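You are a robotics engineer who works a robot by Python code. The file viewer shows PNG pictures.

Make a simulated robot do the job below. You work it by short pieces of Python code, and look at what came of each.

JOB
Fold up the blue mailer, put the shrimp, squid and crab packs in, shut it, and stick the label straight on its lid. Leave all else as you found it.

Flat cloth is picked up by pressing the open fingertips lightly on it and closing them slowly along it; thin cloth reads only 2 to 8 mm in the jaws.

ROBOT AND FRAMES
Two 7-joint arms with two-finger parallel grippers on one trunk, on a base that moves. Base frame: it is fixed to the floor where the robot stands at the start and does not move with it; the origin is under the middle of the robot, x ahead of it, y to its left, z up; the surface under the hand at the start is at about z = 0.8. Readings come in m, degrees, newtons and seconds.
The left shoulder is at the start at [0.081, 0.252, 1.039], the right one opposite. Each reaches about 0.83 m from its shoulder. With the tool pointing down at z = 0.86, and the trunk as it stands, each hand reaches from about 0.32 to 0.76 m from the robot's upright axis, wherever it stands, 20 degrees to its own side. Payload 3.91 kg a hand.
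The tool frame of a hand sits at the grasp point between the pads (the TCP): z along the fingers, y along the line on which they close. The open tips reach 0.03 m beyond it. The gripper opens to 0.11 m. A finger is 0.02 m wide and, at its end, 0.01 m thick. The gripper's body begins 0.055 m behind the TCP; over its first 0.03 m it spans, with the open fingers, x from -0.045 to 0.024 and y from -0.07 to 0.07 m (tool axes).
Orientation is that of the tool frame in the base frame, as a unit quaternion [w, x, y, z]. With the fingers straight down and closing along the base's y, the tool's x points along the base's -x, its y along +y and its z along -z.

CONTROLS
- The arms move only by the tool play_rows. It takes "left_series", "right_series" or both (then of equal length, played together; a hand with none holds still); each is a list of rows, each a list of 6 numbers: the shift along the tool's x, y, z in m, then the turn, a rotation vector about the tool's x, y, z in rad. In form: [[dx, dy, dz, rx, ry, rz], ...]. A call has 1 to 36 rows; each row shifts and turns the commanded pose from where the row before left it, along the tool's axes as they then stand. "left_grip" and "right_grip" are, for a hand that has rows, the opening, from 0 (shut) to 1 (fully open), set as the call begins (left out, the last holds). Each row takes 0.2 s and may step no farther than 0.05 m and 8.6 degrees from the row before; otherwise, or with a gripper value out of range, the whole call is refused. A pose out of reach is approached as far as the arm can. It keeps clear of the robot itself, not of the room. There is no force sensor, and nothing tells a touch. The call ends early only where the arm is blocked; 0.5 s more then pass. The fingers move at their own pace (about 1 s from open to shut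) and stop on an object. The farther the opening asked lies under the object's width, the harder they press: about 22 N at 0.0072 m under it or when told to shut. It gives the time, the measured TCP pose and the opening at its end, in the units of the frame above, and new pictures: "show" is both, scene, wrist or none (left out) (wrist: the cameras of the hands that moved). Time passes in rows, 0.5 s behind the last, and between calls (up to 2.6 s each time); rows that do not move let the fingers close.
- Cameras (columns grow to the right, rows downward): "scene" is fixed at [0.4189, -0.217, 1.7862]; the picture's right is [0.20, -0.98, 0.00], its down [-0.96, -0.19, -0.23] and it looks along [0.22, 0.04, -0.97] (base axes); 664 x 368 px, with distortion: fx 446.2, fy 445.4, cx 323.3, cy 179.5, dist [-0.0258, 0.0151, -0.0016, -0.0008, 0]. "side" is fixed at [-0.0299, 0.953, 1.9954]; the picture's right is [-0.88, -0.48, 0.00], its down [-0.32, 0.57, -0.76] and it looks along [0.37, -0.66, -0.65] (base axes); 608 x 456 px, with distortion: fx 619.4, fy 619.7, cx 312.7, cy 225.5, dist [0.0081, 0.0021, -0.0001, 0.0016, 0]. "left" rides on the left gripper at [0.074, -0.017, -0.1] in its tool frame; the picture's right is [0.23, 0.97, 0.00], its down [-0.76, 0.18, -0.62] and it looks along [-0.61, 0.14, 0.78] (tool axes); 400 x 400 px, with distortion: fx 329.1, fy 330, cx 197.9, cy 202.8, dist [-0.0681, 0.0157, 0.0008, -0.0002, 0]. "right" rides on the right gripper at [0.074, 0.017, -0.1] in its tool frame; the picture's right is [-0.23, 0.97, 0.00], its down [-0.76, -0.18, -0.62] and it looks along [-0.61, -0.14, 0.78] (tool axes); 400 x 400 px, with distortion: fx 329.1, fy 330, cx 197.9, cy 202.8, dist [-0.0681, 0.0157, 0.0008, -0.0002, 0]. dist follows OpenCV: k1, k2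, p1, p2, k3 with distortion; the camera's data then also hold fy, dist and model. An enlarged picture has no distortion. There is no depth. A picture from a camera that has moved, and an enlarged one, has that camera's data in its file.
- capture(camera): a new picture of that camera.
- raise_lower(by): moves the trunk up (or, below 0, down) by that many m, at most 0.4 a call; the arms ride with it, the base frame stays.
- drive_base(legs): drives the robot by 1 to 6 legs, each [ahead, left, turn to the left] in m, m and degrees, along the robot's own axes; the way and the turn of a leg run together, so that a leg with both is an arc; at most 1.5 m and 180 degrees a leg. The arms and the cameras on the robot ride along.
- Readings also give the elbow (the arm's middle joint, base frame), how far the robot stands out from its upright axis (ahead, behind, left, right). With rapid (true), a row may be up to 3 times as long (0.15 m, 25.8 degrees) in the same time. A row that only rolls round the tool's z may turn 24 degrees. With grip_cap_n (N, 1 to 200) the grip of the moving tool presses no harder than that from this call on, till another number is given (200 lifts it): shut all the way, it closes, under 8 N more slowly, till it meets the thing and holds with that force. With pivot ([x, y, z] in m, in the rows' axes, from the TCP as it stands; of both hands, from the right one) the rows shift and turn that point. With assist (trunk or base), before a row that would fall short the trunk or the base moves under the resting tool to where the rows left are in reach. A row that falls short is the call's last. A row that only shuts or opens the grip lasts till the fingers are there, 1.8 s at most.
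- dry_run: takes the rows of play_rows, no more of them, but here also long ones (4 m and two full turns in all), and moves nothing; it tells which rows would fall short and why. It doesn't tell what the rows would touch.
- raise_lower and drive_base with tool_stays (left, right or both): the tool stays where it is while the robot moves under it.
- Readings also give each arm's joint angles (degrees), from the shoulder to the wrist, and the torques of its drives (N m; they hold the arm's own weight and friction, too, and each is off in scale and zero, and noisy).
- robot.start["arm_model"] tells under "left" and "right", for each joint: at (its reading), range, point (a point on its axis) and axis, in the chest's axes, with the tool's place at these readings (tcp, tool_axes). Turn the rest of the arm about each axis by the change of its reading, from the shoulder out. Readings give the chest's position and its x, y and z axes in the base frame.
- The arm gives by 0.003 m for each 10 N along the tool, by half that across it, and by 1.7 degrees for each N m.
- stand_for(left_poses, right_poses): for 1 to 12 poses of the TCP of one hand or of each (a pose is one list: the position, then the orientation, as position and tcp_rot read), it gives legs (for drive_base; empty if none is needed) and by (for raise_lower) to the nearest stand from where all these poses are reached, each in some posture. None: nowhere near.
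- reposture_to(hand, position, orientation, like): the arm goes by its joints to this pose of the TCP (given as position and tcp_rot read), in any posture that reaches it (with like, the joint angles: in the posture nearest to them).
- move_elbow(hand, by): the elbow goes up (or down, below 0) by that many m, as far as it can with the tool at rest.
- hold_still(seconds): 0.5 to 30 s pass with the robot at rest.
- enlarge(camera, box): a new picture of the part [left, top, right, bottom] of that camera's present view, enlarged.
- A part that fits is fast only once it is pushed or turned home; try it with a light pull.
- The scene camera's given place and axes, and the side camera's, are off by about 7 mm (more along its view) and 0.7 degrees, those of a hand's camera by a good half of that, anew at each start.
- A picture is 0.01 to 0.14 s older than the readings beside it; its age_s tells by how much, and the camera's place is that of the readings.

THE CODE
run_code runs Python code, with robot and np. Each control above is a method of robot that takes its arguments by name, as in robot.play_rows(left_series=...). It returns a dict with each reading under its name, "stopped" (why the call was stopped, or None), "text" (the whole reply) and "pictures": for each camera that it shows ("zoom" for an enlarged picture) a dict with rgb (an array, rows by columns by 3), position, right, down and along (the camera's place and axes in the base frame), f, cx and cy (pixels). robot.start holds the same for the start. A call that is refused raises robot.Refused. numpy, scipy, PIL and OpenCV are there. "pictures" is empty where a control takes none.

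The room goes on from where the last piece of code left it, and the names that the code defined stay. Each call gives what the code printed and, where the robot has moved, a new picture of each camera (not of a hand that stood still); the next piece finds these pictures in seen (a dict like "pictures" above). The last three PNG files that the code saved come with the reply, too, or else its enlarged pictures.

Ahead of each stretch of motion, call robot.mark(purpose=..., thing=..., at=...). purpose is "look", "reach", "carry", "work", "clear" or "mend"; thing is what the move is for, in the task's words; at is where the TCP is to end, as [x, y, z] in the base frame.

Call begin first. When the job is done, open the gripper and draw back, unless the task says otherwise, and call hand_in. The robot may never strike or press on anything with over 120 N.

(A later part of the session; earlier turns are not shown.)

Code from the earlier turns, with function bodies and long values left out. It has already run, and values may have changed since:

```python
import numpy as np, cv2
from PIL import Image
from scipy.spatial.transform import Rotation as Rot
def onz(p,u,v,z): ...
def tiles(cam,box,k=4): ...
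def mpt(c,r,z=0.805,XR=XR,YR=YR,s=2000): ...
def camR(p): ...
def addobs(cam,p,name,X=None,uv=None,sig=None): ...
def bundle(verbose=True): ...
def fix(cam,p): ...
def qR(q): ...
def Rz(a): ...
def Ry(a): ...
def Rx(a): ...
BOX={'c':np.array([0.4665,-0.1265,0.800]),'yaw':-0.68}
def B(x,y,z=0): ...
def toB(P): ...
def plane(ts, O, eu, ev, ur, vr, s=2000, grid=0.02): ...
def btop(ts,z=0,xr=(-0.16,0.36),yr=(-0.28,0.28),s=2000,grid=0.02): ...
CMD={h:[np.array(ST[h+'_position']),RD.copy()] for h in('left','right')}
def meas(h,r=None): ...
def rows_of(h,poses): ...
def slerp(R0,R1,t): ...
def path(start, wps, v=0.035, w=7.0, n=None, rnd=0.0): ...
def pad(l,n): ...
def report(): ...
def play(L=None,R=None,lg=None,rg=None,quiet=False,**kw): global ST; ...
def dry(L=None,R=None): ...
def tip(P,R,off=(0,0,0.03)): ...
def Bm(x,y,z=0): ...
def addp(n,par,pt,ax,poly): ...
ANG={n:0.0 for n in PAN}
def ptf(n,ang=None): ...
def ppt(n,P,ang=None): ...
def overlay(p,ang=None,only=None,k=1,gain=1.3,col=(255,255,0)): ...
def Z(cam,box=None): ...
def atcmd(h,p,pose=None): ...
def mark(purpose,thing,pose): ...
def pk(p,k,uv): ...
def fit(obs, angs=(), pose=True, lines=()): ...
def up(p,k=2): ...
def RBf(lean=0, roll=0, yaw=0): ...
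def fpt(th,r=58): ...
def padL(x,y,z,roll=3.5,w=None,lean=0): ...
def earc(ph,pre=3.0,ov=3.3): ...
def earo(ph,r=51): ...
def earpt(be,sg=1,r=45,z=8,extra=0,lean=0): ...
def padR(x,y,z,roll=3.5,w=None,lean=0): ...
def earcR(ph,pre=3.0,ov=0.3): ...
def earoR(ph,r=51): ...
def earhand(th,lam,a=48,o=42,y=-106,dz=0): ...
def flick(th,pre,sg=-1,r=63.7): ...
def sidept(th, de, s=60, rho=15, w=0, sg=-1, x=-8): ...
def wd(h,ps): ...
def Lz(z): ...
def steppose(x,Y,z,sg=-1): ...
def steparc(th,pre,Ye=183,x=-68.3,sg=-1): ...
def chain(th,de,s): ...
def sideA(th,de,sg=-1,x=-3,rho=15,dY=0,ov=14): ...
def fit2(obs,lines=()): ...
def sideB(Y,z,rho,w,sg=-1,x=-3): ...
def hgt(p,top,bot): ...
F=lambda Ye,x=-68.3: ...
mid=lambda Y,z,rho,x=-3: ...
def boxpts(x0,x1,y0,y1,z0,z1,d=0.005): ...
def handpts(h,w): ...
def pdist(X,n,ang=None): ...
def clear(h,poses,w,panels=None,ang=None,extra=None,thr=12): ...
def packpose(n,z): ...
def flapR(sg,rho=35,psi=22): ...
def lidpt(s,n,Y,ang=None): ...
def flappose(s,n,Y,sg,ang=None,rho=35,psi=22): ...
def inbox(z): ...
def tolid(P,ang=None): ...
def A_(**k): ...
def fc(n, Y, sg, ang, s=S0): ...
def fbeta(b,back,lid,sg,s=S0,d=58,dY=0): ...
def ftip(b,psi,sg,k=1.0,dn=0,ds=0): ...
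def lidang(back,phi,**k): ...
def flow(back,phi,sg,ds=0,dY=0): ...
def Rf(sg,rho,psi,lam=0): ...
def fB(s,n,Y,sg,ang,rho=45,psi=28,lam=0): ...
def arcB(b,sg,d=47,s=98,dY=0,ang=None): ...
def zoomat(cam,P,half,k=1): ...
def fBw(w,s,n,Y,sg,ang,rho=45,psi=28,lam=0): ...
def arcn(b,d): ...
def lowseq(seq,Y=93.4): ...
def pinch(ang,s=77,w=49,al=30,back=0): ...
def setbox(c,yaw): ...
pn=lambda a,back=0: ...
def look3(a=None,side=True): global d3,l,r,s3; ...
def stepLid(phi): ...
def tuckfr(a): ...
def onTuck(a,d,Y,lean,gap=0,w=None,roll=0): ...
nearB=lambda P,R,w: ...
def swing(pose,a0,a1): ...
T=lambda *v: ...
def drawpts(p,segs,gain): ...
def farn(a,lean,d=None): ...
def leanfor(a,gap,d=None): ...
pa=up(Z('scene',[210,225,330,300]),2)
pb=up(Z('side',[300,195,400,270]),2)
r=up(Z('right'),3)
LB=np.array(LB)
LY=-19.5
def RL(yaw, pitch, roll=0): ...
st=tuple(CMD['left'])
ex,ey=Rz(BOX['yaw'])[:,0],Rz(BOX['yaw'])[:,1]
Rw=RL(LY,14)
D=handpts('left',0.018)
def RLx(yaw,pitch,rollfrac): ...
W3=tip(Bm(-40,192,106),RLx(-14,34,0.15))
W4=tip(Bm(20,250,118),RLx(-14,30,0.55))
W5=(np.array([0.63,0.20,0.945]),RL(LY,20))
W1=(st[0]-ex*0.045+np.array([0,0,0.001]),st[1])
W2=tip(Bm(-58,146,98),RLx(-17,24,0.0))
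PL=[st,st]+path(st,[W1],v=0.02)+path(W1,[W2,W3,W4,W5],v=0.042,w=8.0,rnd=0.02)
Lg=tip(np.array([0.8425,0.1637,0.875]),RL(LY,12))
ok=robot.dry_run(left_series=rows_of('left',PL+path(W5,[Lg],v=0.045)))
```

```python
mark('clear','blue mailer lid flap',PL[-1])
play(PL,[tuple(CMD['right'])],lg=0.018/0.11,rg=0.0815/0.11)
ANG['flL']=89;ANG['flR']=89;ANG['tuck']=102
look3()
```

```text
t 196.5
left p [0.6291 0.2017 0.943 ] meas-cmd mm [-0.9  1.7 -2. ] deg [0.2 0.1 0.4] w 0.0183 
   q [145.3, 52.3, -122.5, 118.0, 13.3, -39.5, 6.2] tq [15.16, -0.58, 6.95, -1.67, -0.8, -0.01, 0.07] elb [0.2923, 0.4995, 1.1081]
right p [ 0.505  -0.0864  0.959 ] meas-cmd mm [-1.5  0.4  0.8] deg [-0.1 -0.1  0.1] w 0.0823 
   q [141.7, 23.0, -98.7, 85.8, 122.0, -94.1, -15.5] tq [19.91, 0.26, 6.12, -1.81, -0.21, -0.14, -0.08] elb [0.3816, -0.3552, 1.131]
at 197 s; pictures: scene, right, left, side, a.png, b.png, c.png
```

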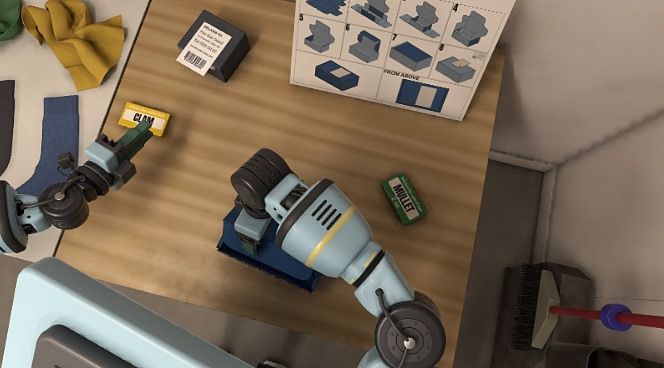

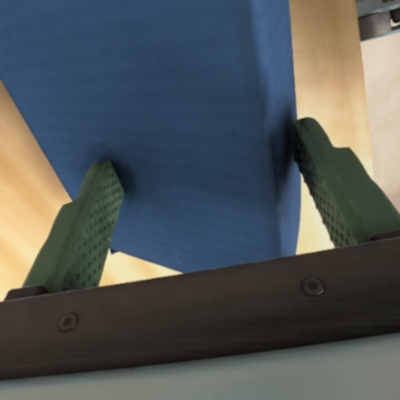

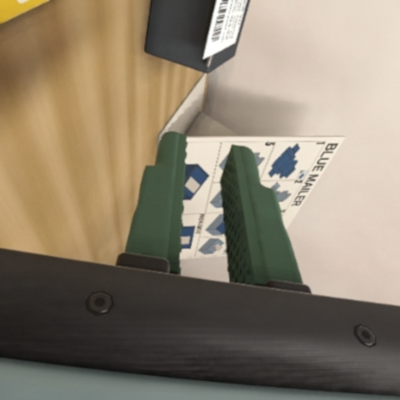

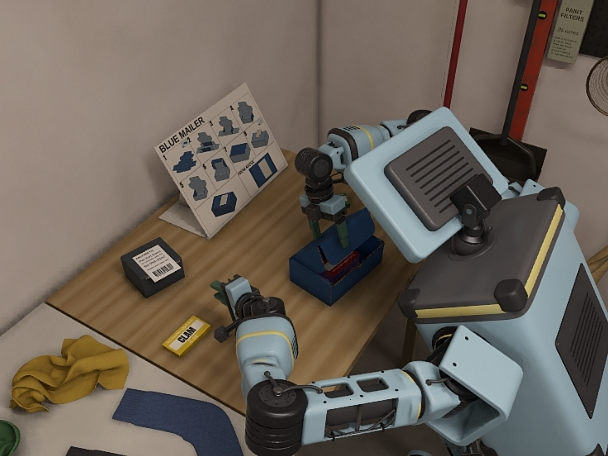

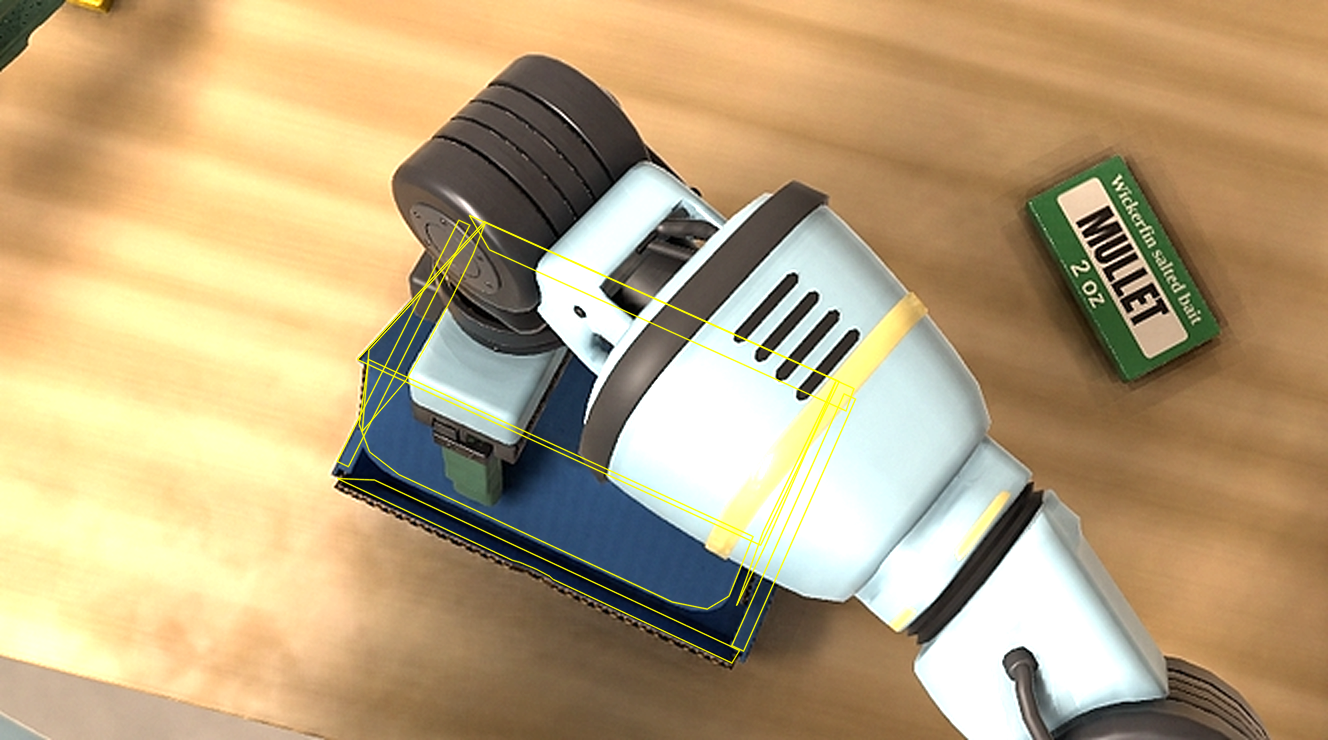

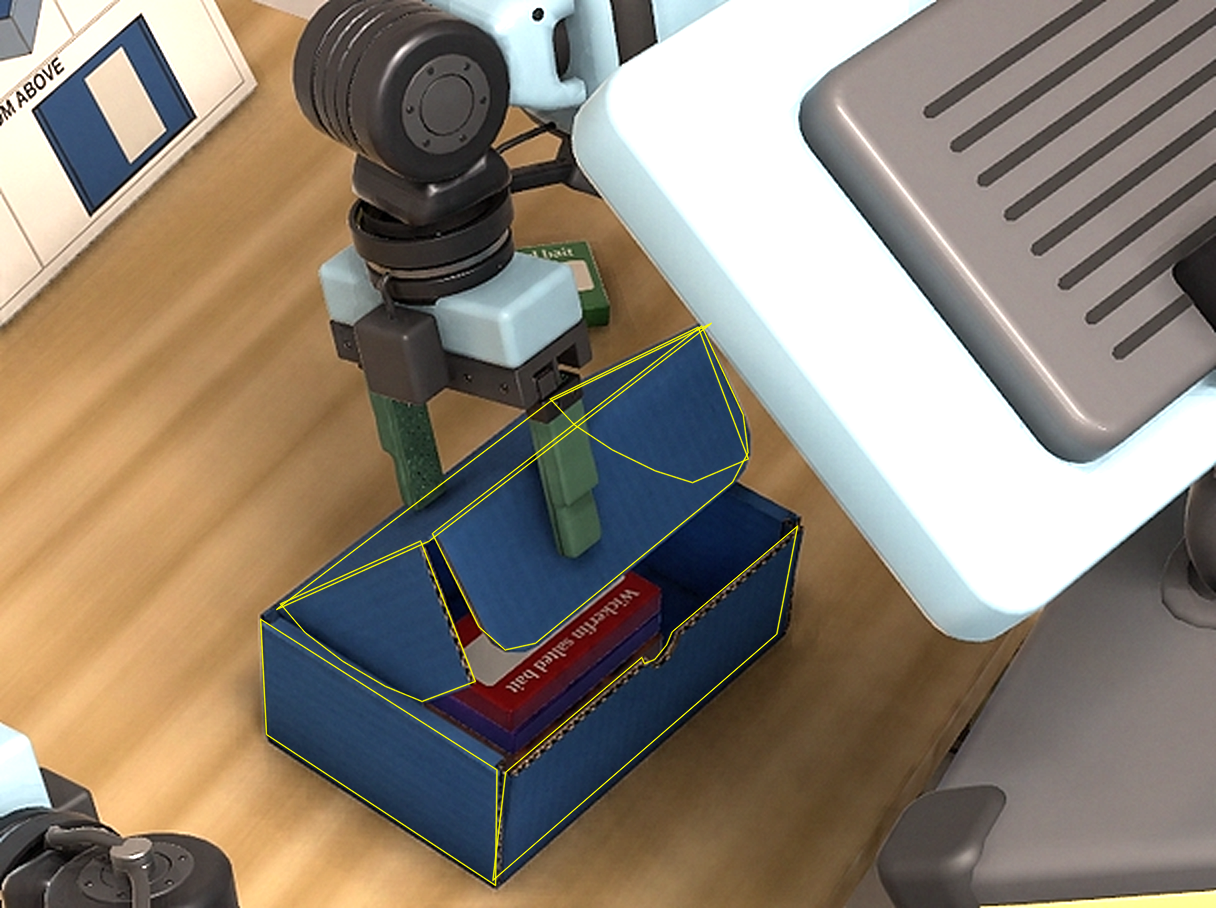

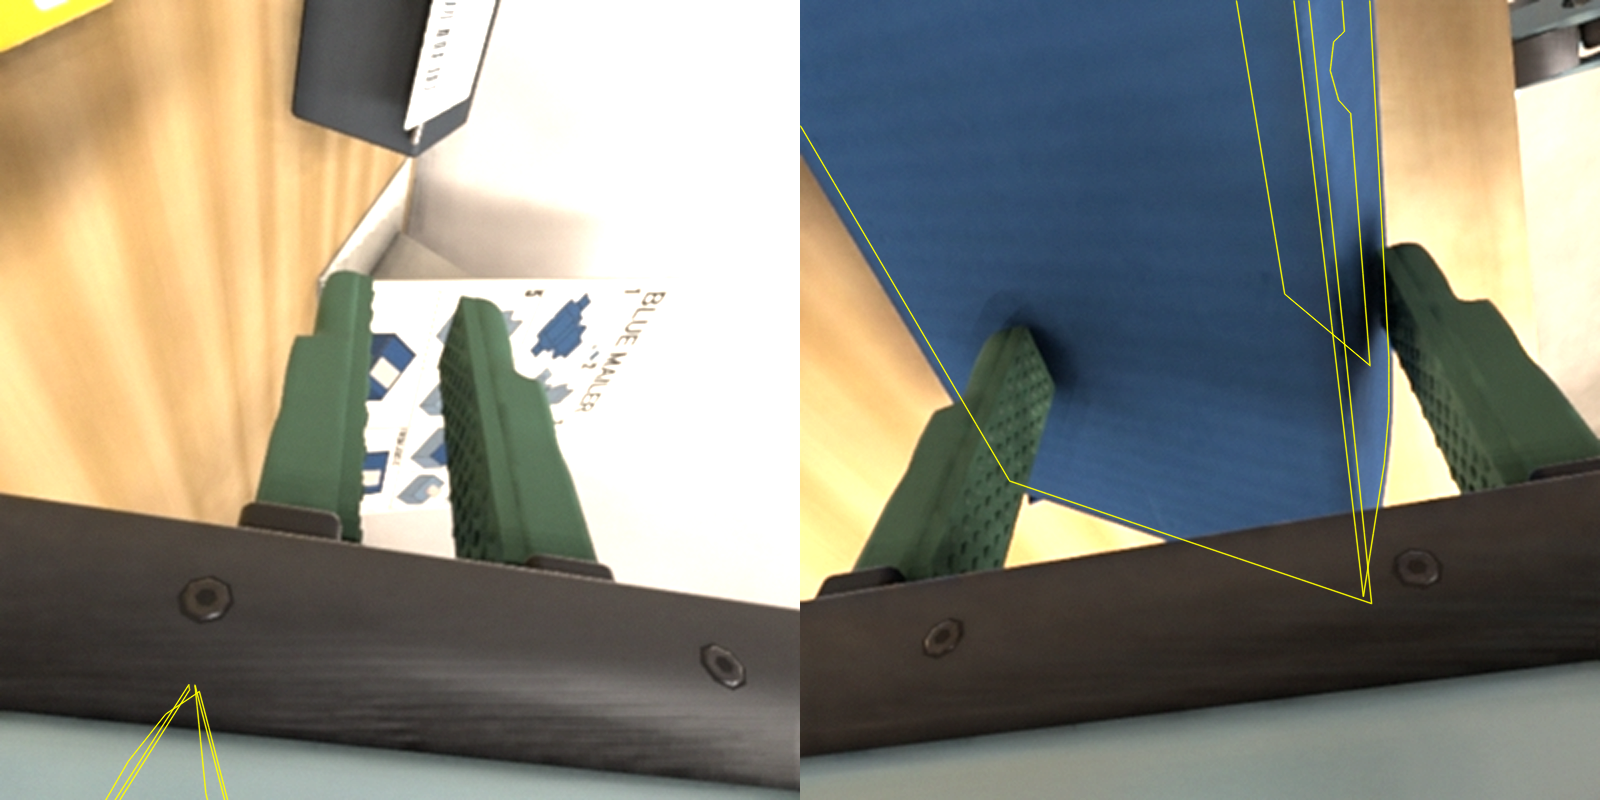

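```python
base=tuple(CMD['right']);a0=lidang(88,47.2,tuck=104)
P3=[swing(base,a0,lidang(88,f)) for f in [46.3,43.5,39.5,35.5,32.8,32]]
mark('work','blue mailer lid',P3[-1])
play(R=P3,rg=0.078/0.11)
ANG.update(lidang(88,32,tuck=106))
def look4(a=None):
    global pa,pb,r
    pa=up(Z('scene',[205,215,335,300]),2);pb=up(Z('side',[285,205,400,310]),2)
    Image.fromarray(overlay(pa,a,gain=2.0,only=['front','tuck','lid'])).save('a.png')
    Image.fromarray(overlay(pb,a,gain=2.6,only=['front','tuck','lid','flL'])).save('b.png')
    r=up(Z('right'),2);Image.fromarray(overlay(r,a,gain=1.7,only=['tuck','lid','front'])).save('c.png')
look4()
```

```text
t 198.0
left p [0.6293 0.2015 0.9434] meas-cmd mm [-0.7  1.5 -1.6] deg [-0.1 -0.   0.3] w 0.0183 
   q [145.3, 52.2, -122.5, 117.9, 13.3, -39.5, 6.3] tq [15.43, -1.89, 6.64, -0.91, -0.73, 0.02, -0.04] elb [0.2954, 0.5024, 1.1086]
right p [ 0.4883 -0.0827  0.9384] meas-cmd mm [0.3 0.  0.7] deg [ 0.1 -0.1 -0.1] w 0.0785 
   q [144.5, 25.6, -100.9, 101.4, 109.0, -85.0, -4.2] tq [18.66, -0.2, 6.29, -1.53, -0.19, 0.13, -0.07] elb [0.3726, -0.3682, 1.1484]
at 198 s; pictures: scene, right, side, a.png, b.png, c.png
```

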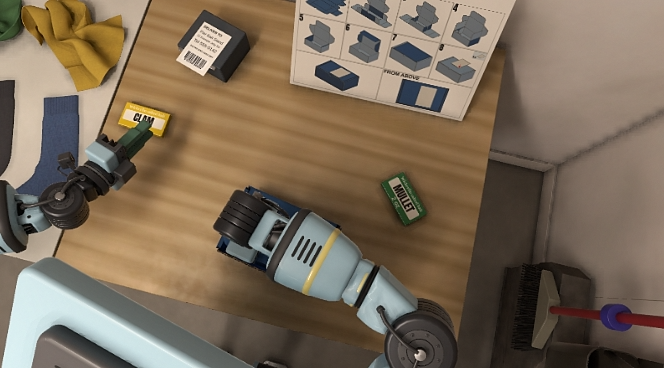

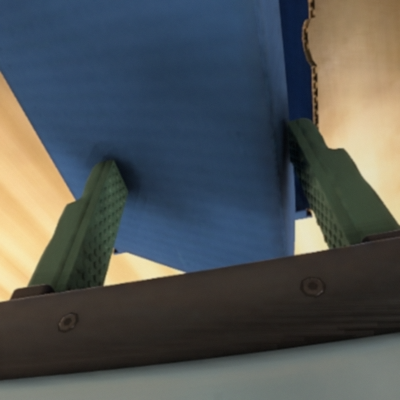

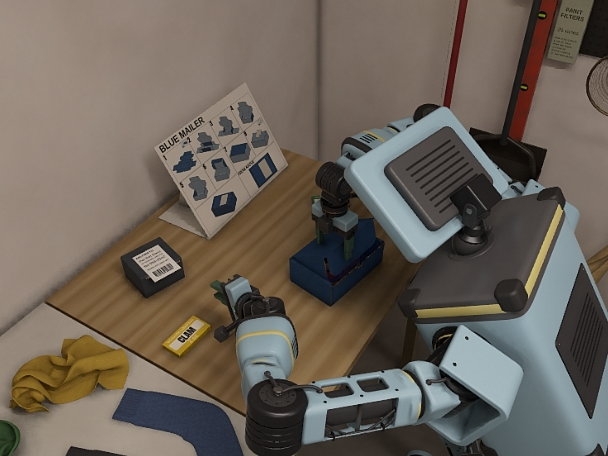

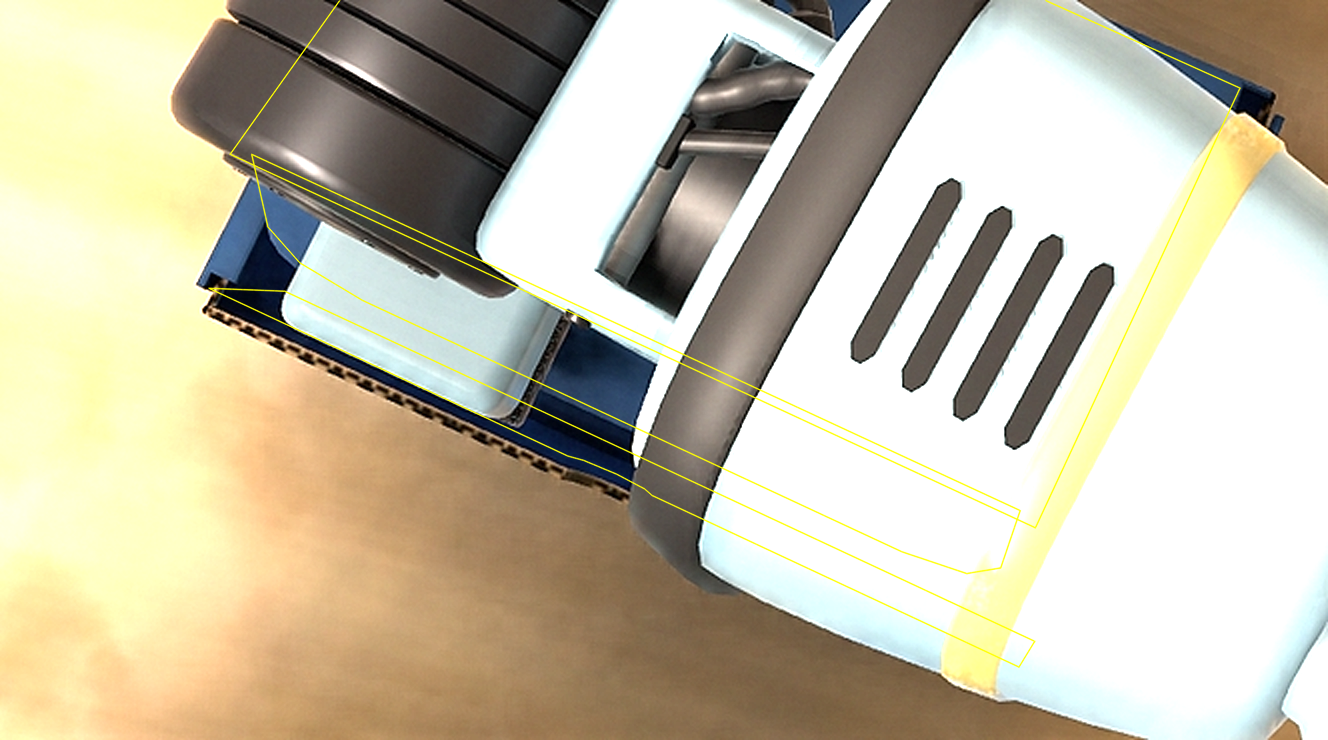

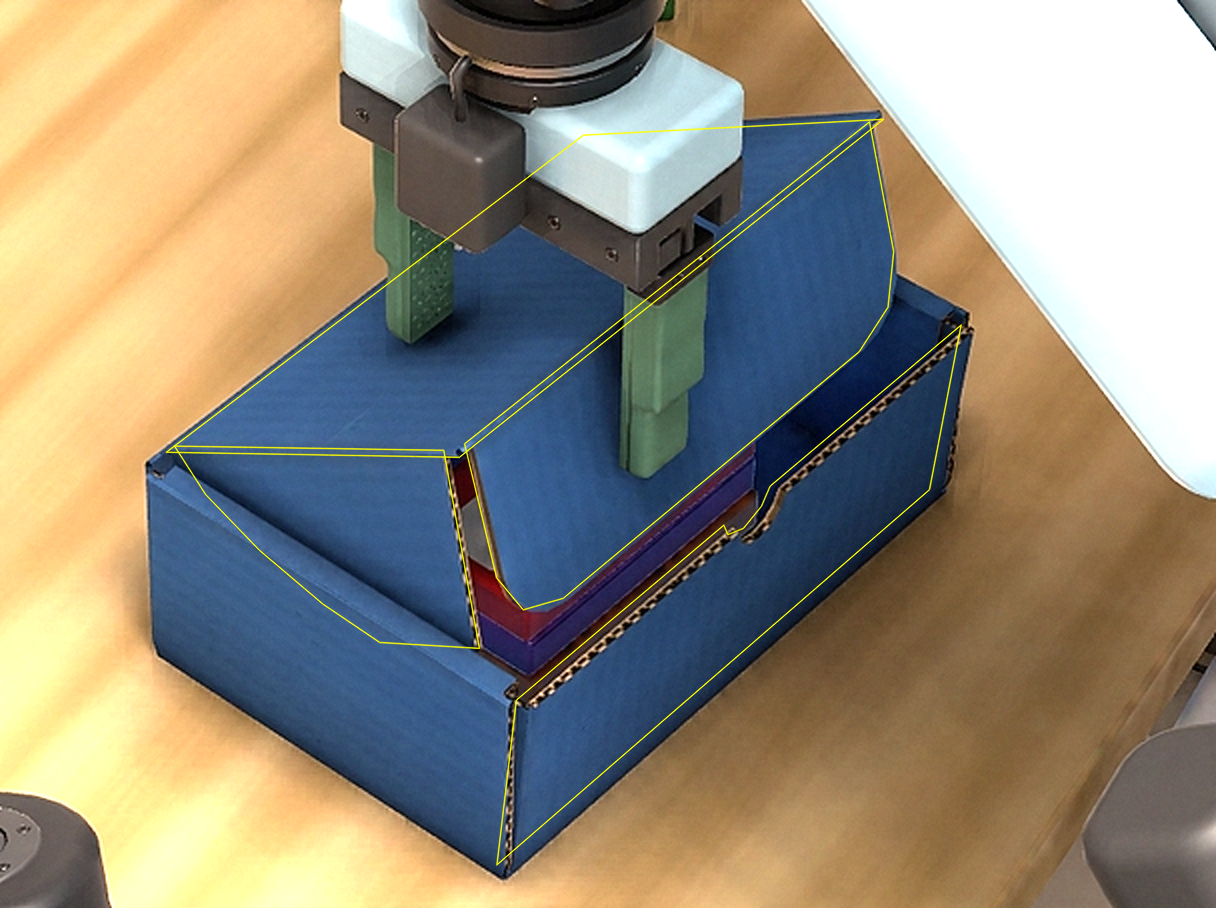

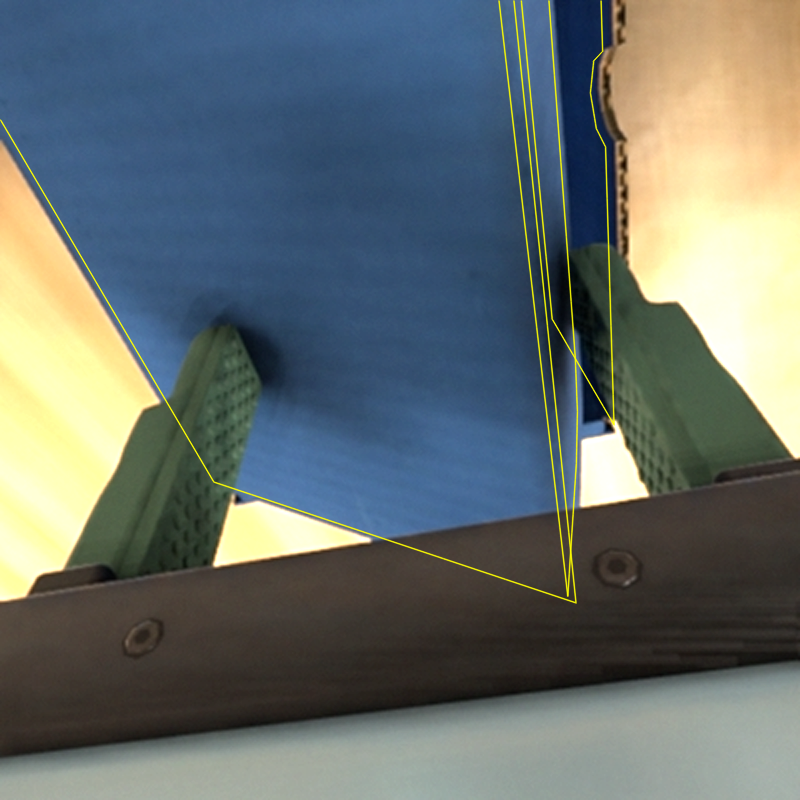

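```python
P4=[swing(base,a0,lidang(88,f)) for f in [30.5,27,23.5,21.5]]
a21=lidang(88,21.5,tuck=107)
P,R=P4[-1]
W2_=0.096
print('far pad now',np.round(tolid(P+R@np.array([0,-0.0785/2,0.03]),a21),1),'after opening',np.round(tolid(P+R@np.array([0,-W2_/2,0.03]),a21),1), np.round(tolid(P+R@np.array([0,-W2_/2-0.005,0.03]),a21),1))
lean0=np.degrees(np.arcsin(toB(BOX['c']+R[:,2])[0]));print(lean0)
def farOn(phi,s,lean,dn=0,Y=30,w=W2_):
    a=lidang(88,phi);R=RBf(lean,0,90);O=lidpt(s,-1.35,Y,a);nv=lidpt(s,-1001.35,Y,a)-O
    return tip(O+nv*(0.005*abs(R[:,1]@nv)-dn/1000),R,(0,-w/2-0.005,0.03))
seq=[(20,47,8,0),(16,47,4,0),(11,47,0,0),(6,47,-3.5,0),(2,47,-6,0.3),(-1,47,-7,1),(-1.5,47,-7,1.5)]
P5=[farOn(*s) for s in seq]
print(np.round(toB(P5[0][0])*1000-toB(P4[-1][0])*1000,1))
clear('right',P4,0.0785,panels=['front','tuck','lid'],ang=[lidang(88,f,tuck=107) for f in [30.5,27,23.5,21.5]],thr=15)
clear('right',P5,W2_,panels=['front','tuck','lid'],ang=[lidang(88,s[0],tuck=92) for s in seq],thr=15)
clear('right',P5[:3],0.0785,panels=['front','tuck','lid'],ang=[lidang(88,s[0],tuck=107) for s in seq],thr=15)
dry(None,P4+P5)
```

```text
far pad now [56.4 -0.5 30. ] after opening [48.9 -5.  30. ] [44.6 -7.6 30. ]
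9.600000000000003
[-3.6 -0.  -2.2]
0 [-16.0, 30.0, 103.0] ['f+/tuck -1', 'f+/lid 10', 'f-/lid -1']
1 [-18.0, 30.0, 97.0] ['f+/tuck -1', 'f+/lid 10', 'f-/lid -1']
2 [-19.0, 30.0, 92.0] ['f+/front 13', 'f+/tuck -1', 'f+/lid 10', 'f-/lid -1']
3 [-19.0, 30.0, 89.0] ['f+/front 9', 'f+/tuck -1', 'f+/lid 10', 'f-/lid -1']
0 [-24.0, 30.0, 86.0] ['f+/front 5', 'f+/tuck 1', 'f-/lid -0']
1 [-26.0, 30.0, 86.0] ['f+/front 9', 'f+/tuck 6', 'f-/lid 0']
2 [-27.0, 30.0, 85.0] ['f+/front 11', 'f+/tuck 10', 'f+/lid 13', 'f-/lid 0']
3 [-28.0, 30.0, 84.0] ['f+/front 12', 'f+/tuck 11', 'f+/lid 11', 'f-/lid -0']
4 [-28.0, 30.0, 83.0] ['f+/front 13', 'f+/tuck 14', 'f+/lid 14', 'f-/lid -0']
5 [-28.0, 30.0, 81.0] ['f+/front 12', 'f-/lid -1']
6 [-28.0, 30.0, 80.0] ['f+/front 11', 'f-/lid -1']
0 [-24.0, 30.0, 86.0] ['f+/front 5', 'f+/tuck 4', 'f+/lid 11', 'f-/lid -1']
1 [-26.0, 30.0, 86.0] ['f+/front 8', 'f+/tuck 5', 'f+/lid 7', 'f-/lid -1']
2 [-27.0, 30.0, 85.0] ['f+/front 11', 'f+/tuck 4', 'f+/lid 4', 'f-/lid -1']
every row is in reach
at 198 s; pictures: scene, side
```

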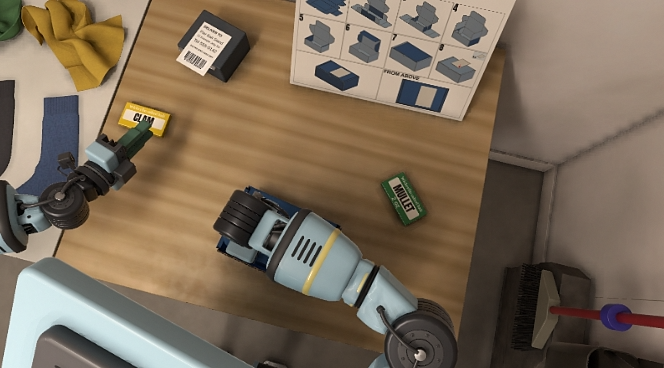

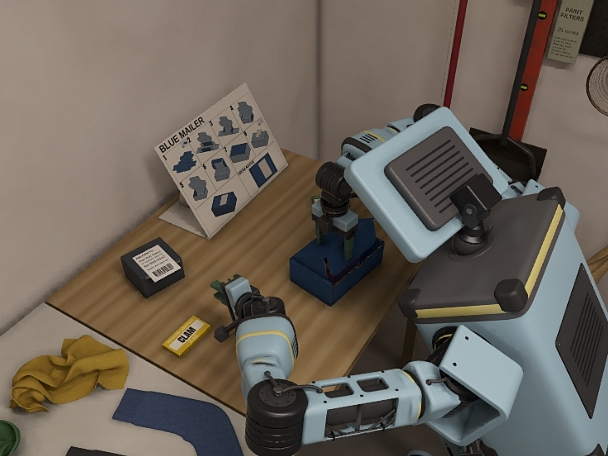

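```python
mark('work','blue mailer lid',P5[-1])
play(R=P4,quiet=True)
play(R=P5,rg=W2_/0.11)
ANG.update(lidang(88,-1,tuck=85))
look4()
```

```text
t 200.7
left p [0.6293 0.2014 0.9434] meas-cmd mm [-0.7  1.4 -1.6] deg [-0.1 -0.   0.3] w 0.0183 
   q [144.5, 52.1, -122.4, 117.8, 12.6, -39.5, 6.7] tq [15.72, -1.12, 6.35, -1.47, -0.72, 0.07, 0.07] elb [0.2917, 0.4986, 1.1074]
right p [ 0.4787 -0.0824  0.9155] meas-cmd mm [ 0.1 -1.8  3.1] deg [ 0.  -0.7 -0.1] w 0.0952 
   q [140.8, 25.6, -101.6, 100.7, 111.1, -84.0, -5.5] tq [17.64, -0.8, 6.2, -1.18, 0.13, 0.18, -0.05] elb [0.381, -0.3699, 1.129]
at 201 s; pictures: scene, right, side, a.png, b.png, c.png
```

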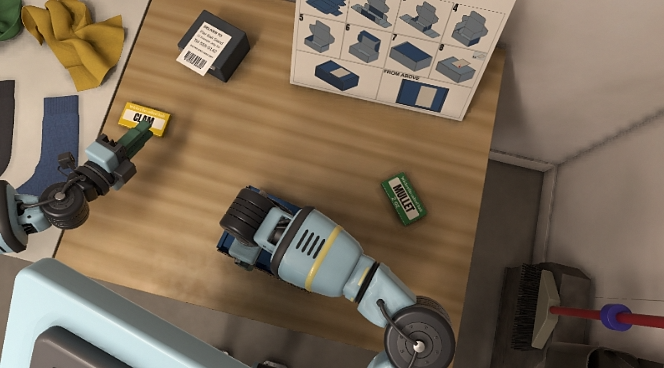

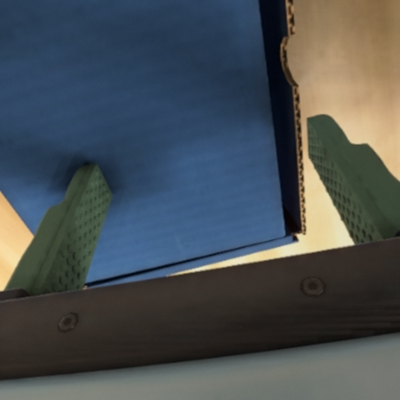

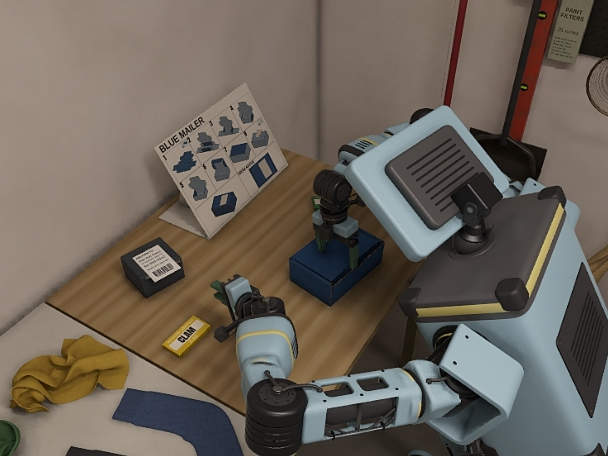

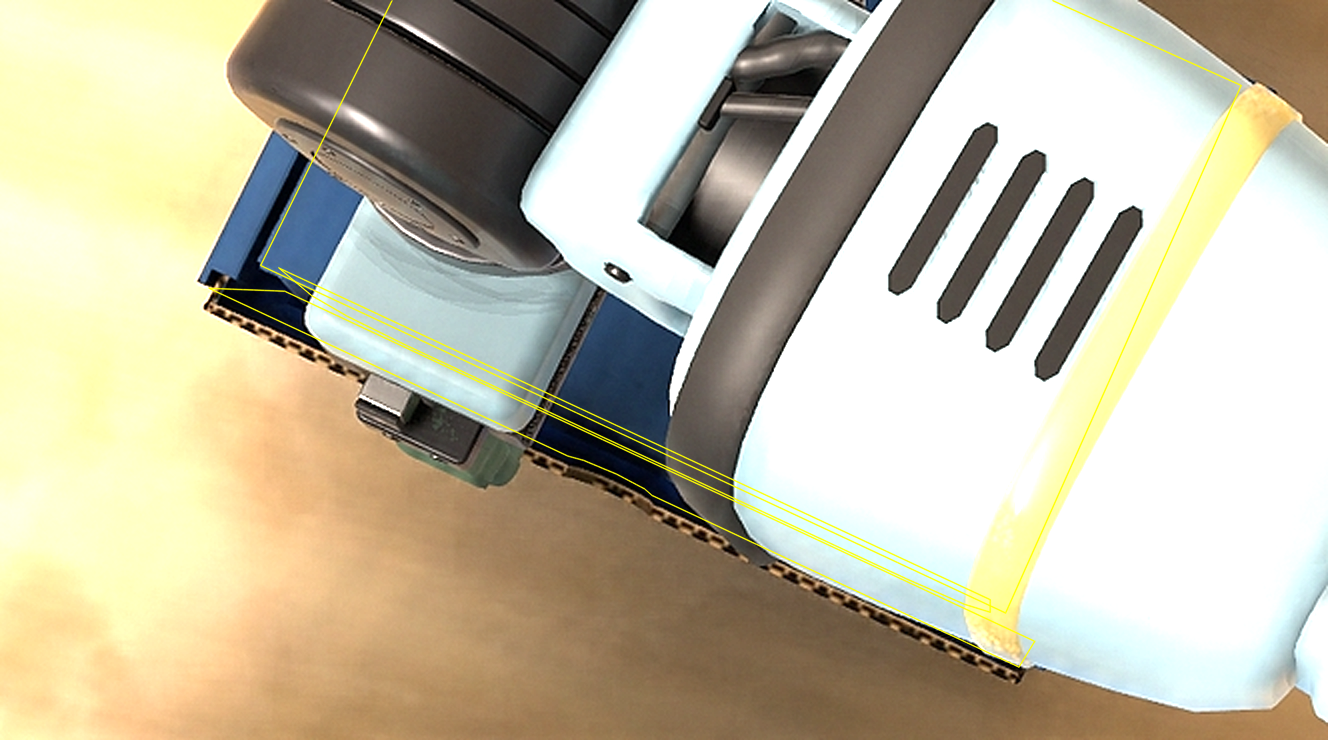

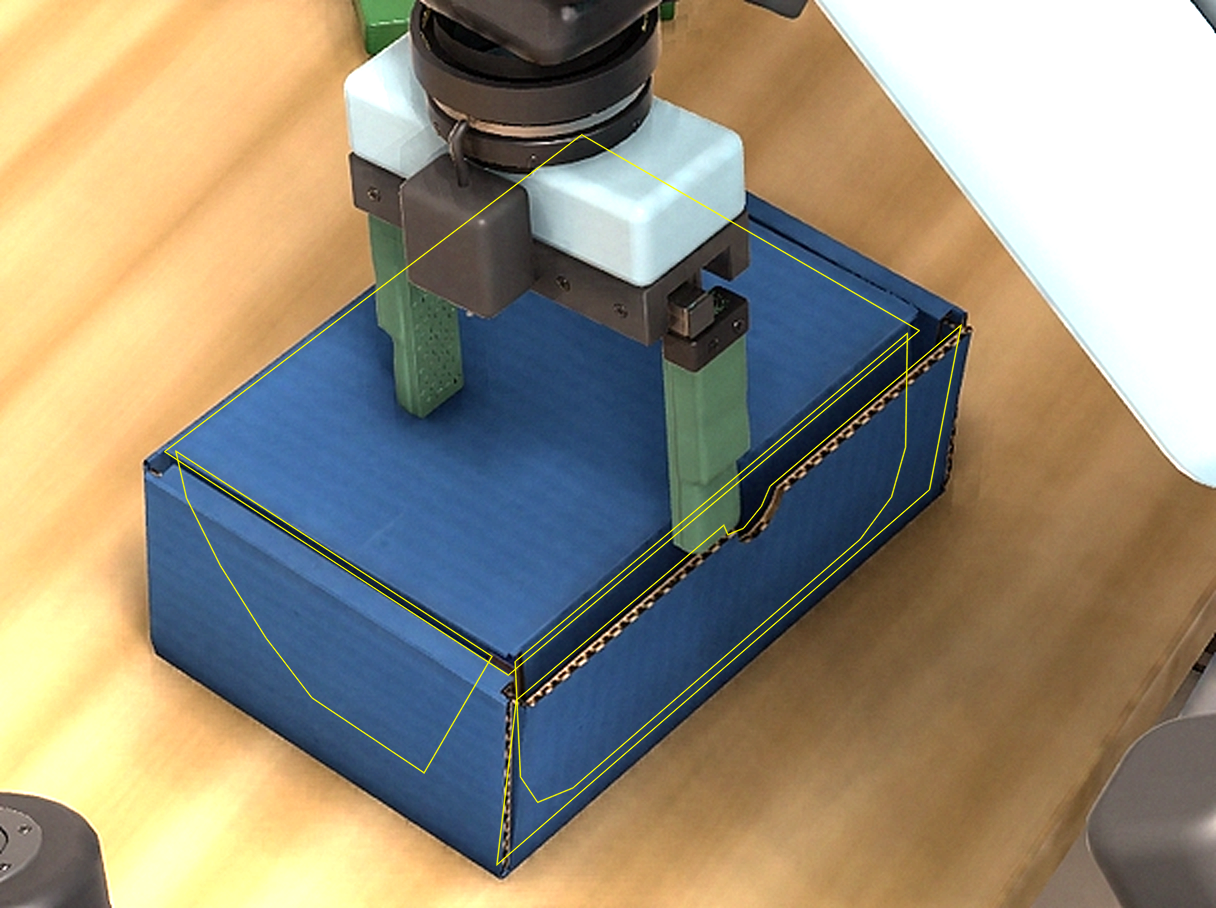

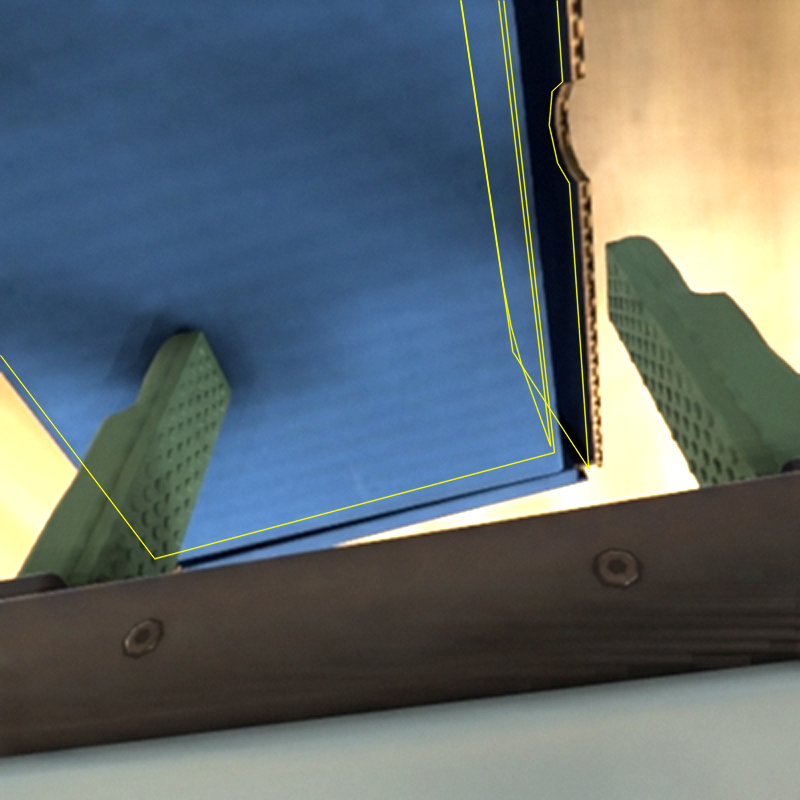

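```python
def quat(R):
    q=Rot.from_matrix(R).as_quat();return [float(q[3]),float(q[0]),float(q[1]),float(q[2])]
def pl(p): return [float(v) for v in p[0]]+quat(p[1])
Lg=tip(np.array([0.8425,0.1637,0.875]),RL(LY,8))
Lp=tip(Bm(-35,-20,88),RL(BOX['yaw'],8));Lp2=tip(Bm(-75,-20,92),RL(BOX['yaw'],8))
print(Lp[0],wd('left',[Lg,Lp,Lp2]))
stl=tuple(CMD['left'])
print(robot.dry_run(left_series=rows_of('left',path(stl,[tip(Bm(-35,-20,130),RL(BOX['yaw'],8)),Lp,Lp2],v=0.045)))['text'][:700])
for poses in ([Lp,Lp2],[Lg,Lp,Lp2]):
    o=robot.stand_for(left_poses=[pl(p) for p in poses]);print(o['text'][:400])
```

```text
[ 0.4283 -0.1207  0.895 ] [0.572 0.388 0.365]
every row is in reach
legs: []
by: 0.0
legs: [[0.0, 0.0, -15.0]]
by: 0.0
at 201 s; pictures: scene, side
```

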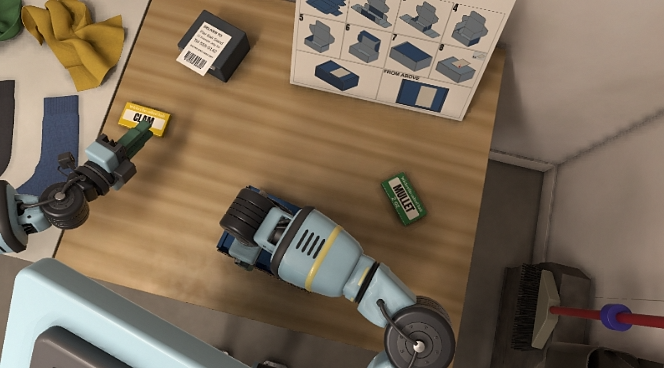

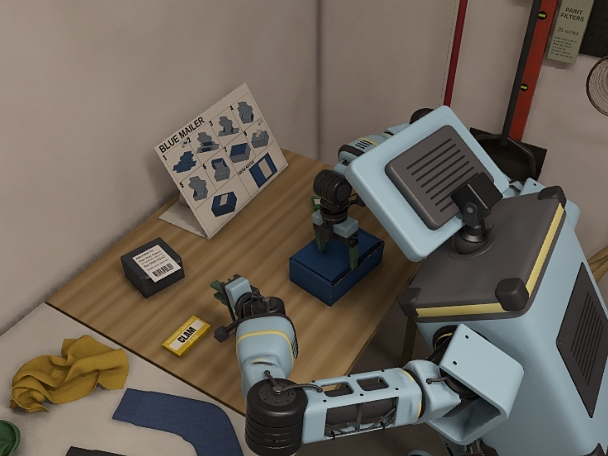

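```python
clam=[onz(seen['scene'],u,v,0.8135) if onz.__code__.co_argcount==4 else None for u,v in [(124,101),(171,113),(163,137),(117,124)]]
print(np.round(clam,3))
LE=(LB[2]+LB[3])/2;LF=(LB[0]+LB[1])/2;LU=(LF-LE);LU[2]=0;LU/=np.linalg.norm(LU);LY=np.degrees(np.arctan2(LU[1],LU[0]));print(LE,LY)
PIT=6
Lg=tip(LE+LU*0.017,RL(LY,PIT));Lpre=(Lg[0]-Lg[1][:,2]*0.035,Lg[1])
stl=tuple(CMD['left'])
PLs=path(stl,[(Lg[0]-Lg[1][:,2]*0.085+np.array([0,0,0.006]),RL(LY,PIT+2)),Lpre],v=0.032,rnd=0.03)
D=handpts('left',0.024)
for P,R in PLs+[Lg]:
    X=np.vstack([P+x@R.T for x in D.values()]);i=X[:,2].argmin();print(np.round(P,3),np.round(X[i],3))
print(robot.dry_run(left_series=rows_of('left',PLs+[Lg]))['text'][:500])
```

```text
[[0.735 0.322 0.814]
 [0.727 0.205 0.814]
 [0.667 0.208 0.814]
 [0.677 0.321 0.814]]
[0.8255 0.1697 0.8747] -19.52881535933844
[0.642 0.2   0.939] [0.58  0.248 0.89 ]
[0.667 0.201 0.926] [0.608 0.247 0.874]
[0.692 0.201 0.914] [0.635 0.247 0.858]
[0.717 0.201 0.901] [0.663 0.246 0.842]
[0.742 0.198 0.892] [0.673 0.195 0.83 ]
[0.768 0.19  0.885] [0.7   0.187 0.821]
[0.781 0.186 0.882] [0.713 0.182 0.818]
[0.813 0.174 0.878] [0.746 0.17  0.814]
every row is in reach
at 201 s; pictures: scene, side
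```

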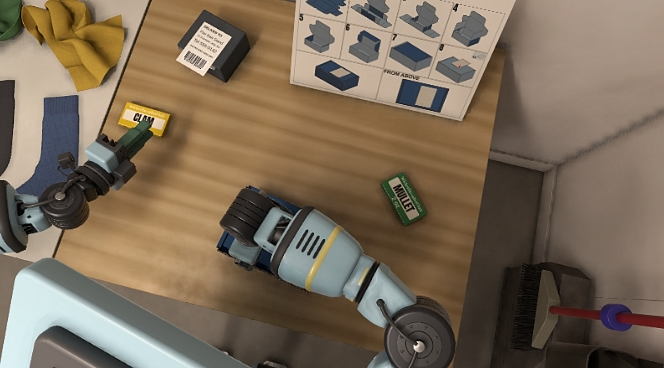

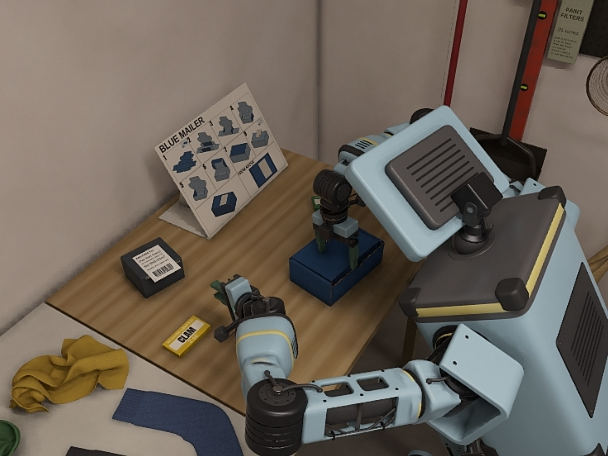

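```python
PIT=7
Lg=tip(LE+LU*0.017,RL(LY,PIT));Lpre=(Lg[0]-Lg[1][:,2]*0.033,Lg[1])
PLs=path(stl,[(Lg[0]-Lg[1][:,2]*0.085+np.array([0,0,0.008]),RL(LY,PIT+3)),Lpre],v=0.03,rnd=0.03)
pr=farOn(-1.5,47,-7,4.2)
mark('work','blue mailer lid',pr)
play(R=[farOn(-1.5,47,-7,3.2),pr])
rp=up(Z('side',[285,205,400,310]),2)
Rup=(pr[0]+np.array([0,0,0.035]),pr[1])
Rwait=tip(Bm(25,-135,150),RBf(0,-12,90))
PR=path(pr,[Rup,Rwait],v=0.035,rnd=0.025)
dry(PLs,PR)
mark('reach','label',Lpre)
play(PLs,PR,lg=0.024/0.11,rg=0.030/0.11)
Image.fromarray(overlay(rp,None,gain=2.6,only=['lid'])).save('c.png')
pa=up(Z('scene',[205,175,355,305]),2);pb=up(Z('side',[285,205,400,310]),2)
Image.fromarray(overlay(pa,None,gain=2.0,only=['front','lid','rollL','rollR'])).save('a.png')
Image.fromarray(overlay(pb,None,gain=2.6,only=['lid'])).save('b.png')
```

```text
t 201.3
left p [0.6286 0.2004 0.9432] meas-cmd mm [-1.4  0.4 -1.8] deg [-0.1 -0.   0.3] w 0.0183 
   q [144.5, 52.2, -122.4, 117.8, 12.6, -39.5, 6.7] tq [15.01, -1.56, 6.65, -1.36, -0.69, 0.08, 0.04] elb [0.2917, 0.4986, 1.1074]
right p [ 0.479  -0.0809  0.9123] meas-cmd mm [ 0.4 -0.2  2.6] deg [ 0.  -0.7 -0.3] w 0.0953 
   q [140.6, 25.5, -101.7, 100.8, 110.8, -83.8, -5.2] tq [18.06, -1.34, 5.94, -1.13, 0.18, 0.62, -0.12] elb [0.379, -0.3684, 1.1285]
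every row is in reach
t 203.4
left p [0.7833 0.1868 0.8823] meas-cmd mm [ 0.8  1.9 -0.1] deg [-0.   0.1  0. ] w 0.0243 
   q [115.5, 35.4, -101.0, 75.8, -24.2, -23.5, 26.2] tq [20.75, 1.79, 6.21, 0.18, -0.43, -0.32, -0.02] elb [0.366, 0.4225, 0.9955]
right p [ 0.4895 -0.2599  0.9814] meas-cmd mm [-0.1 -1.4 -0.7] deg [-0.2  0.2  0.2] w 0.0299 
   q [146.0, 57.4, -96.6, 108.4, 110.8, -87.4, -26.1] tq [17.45, -4.37, 8.2, -1.26, 0.05, 0.06, -0.09] elb [0.2726, -0.5164, 1.1161]
at 203 s; pictures: scene, right, left, side, c.png, a.png, b.png
```

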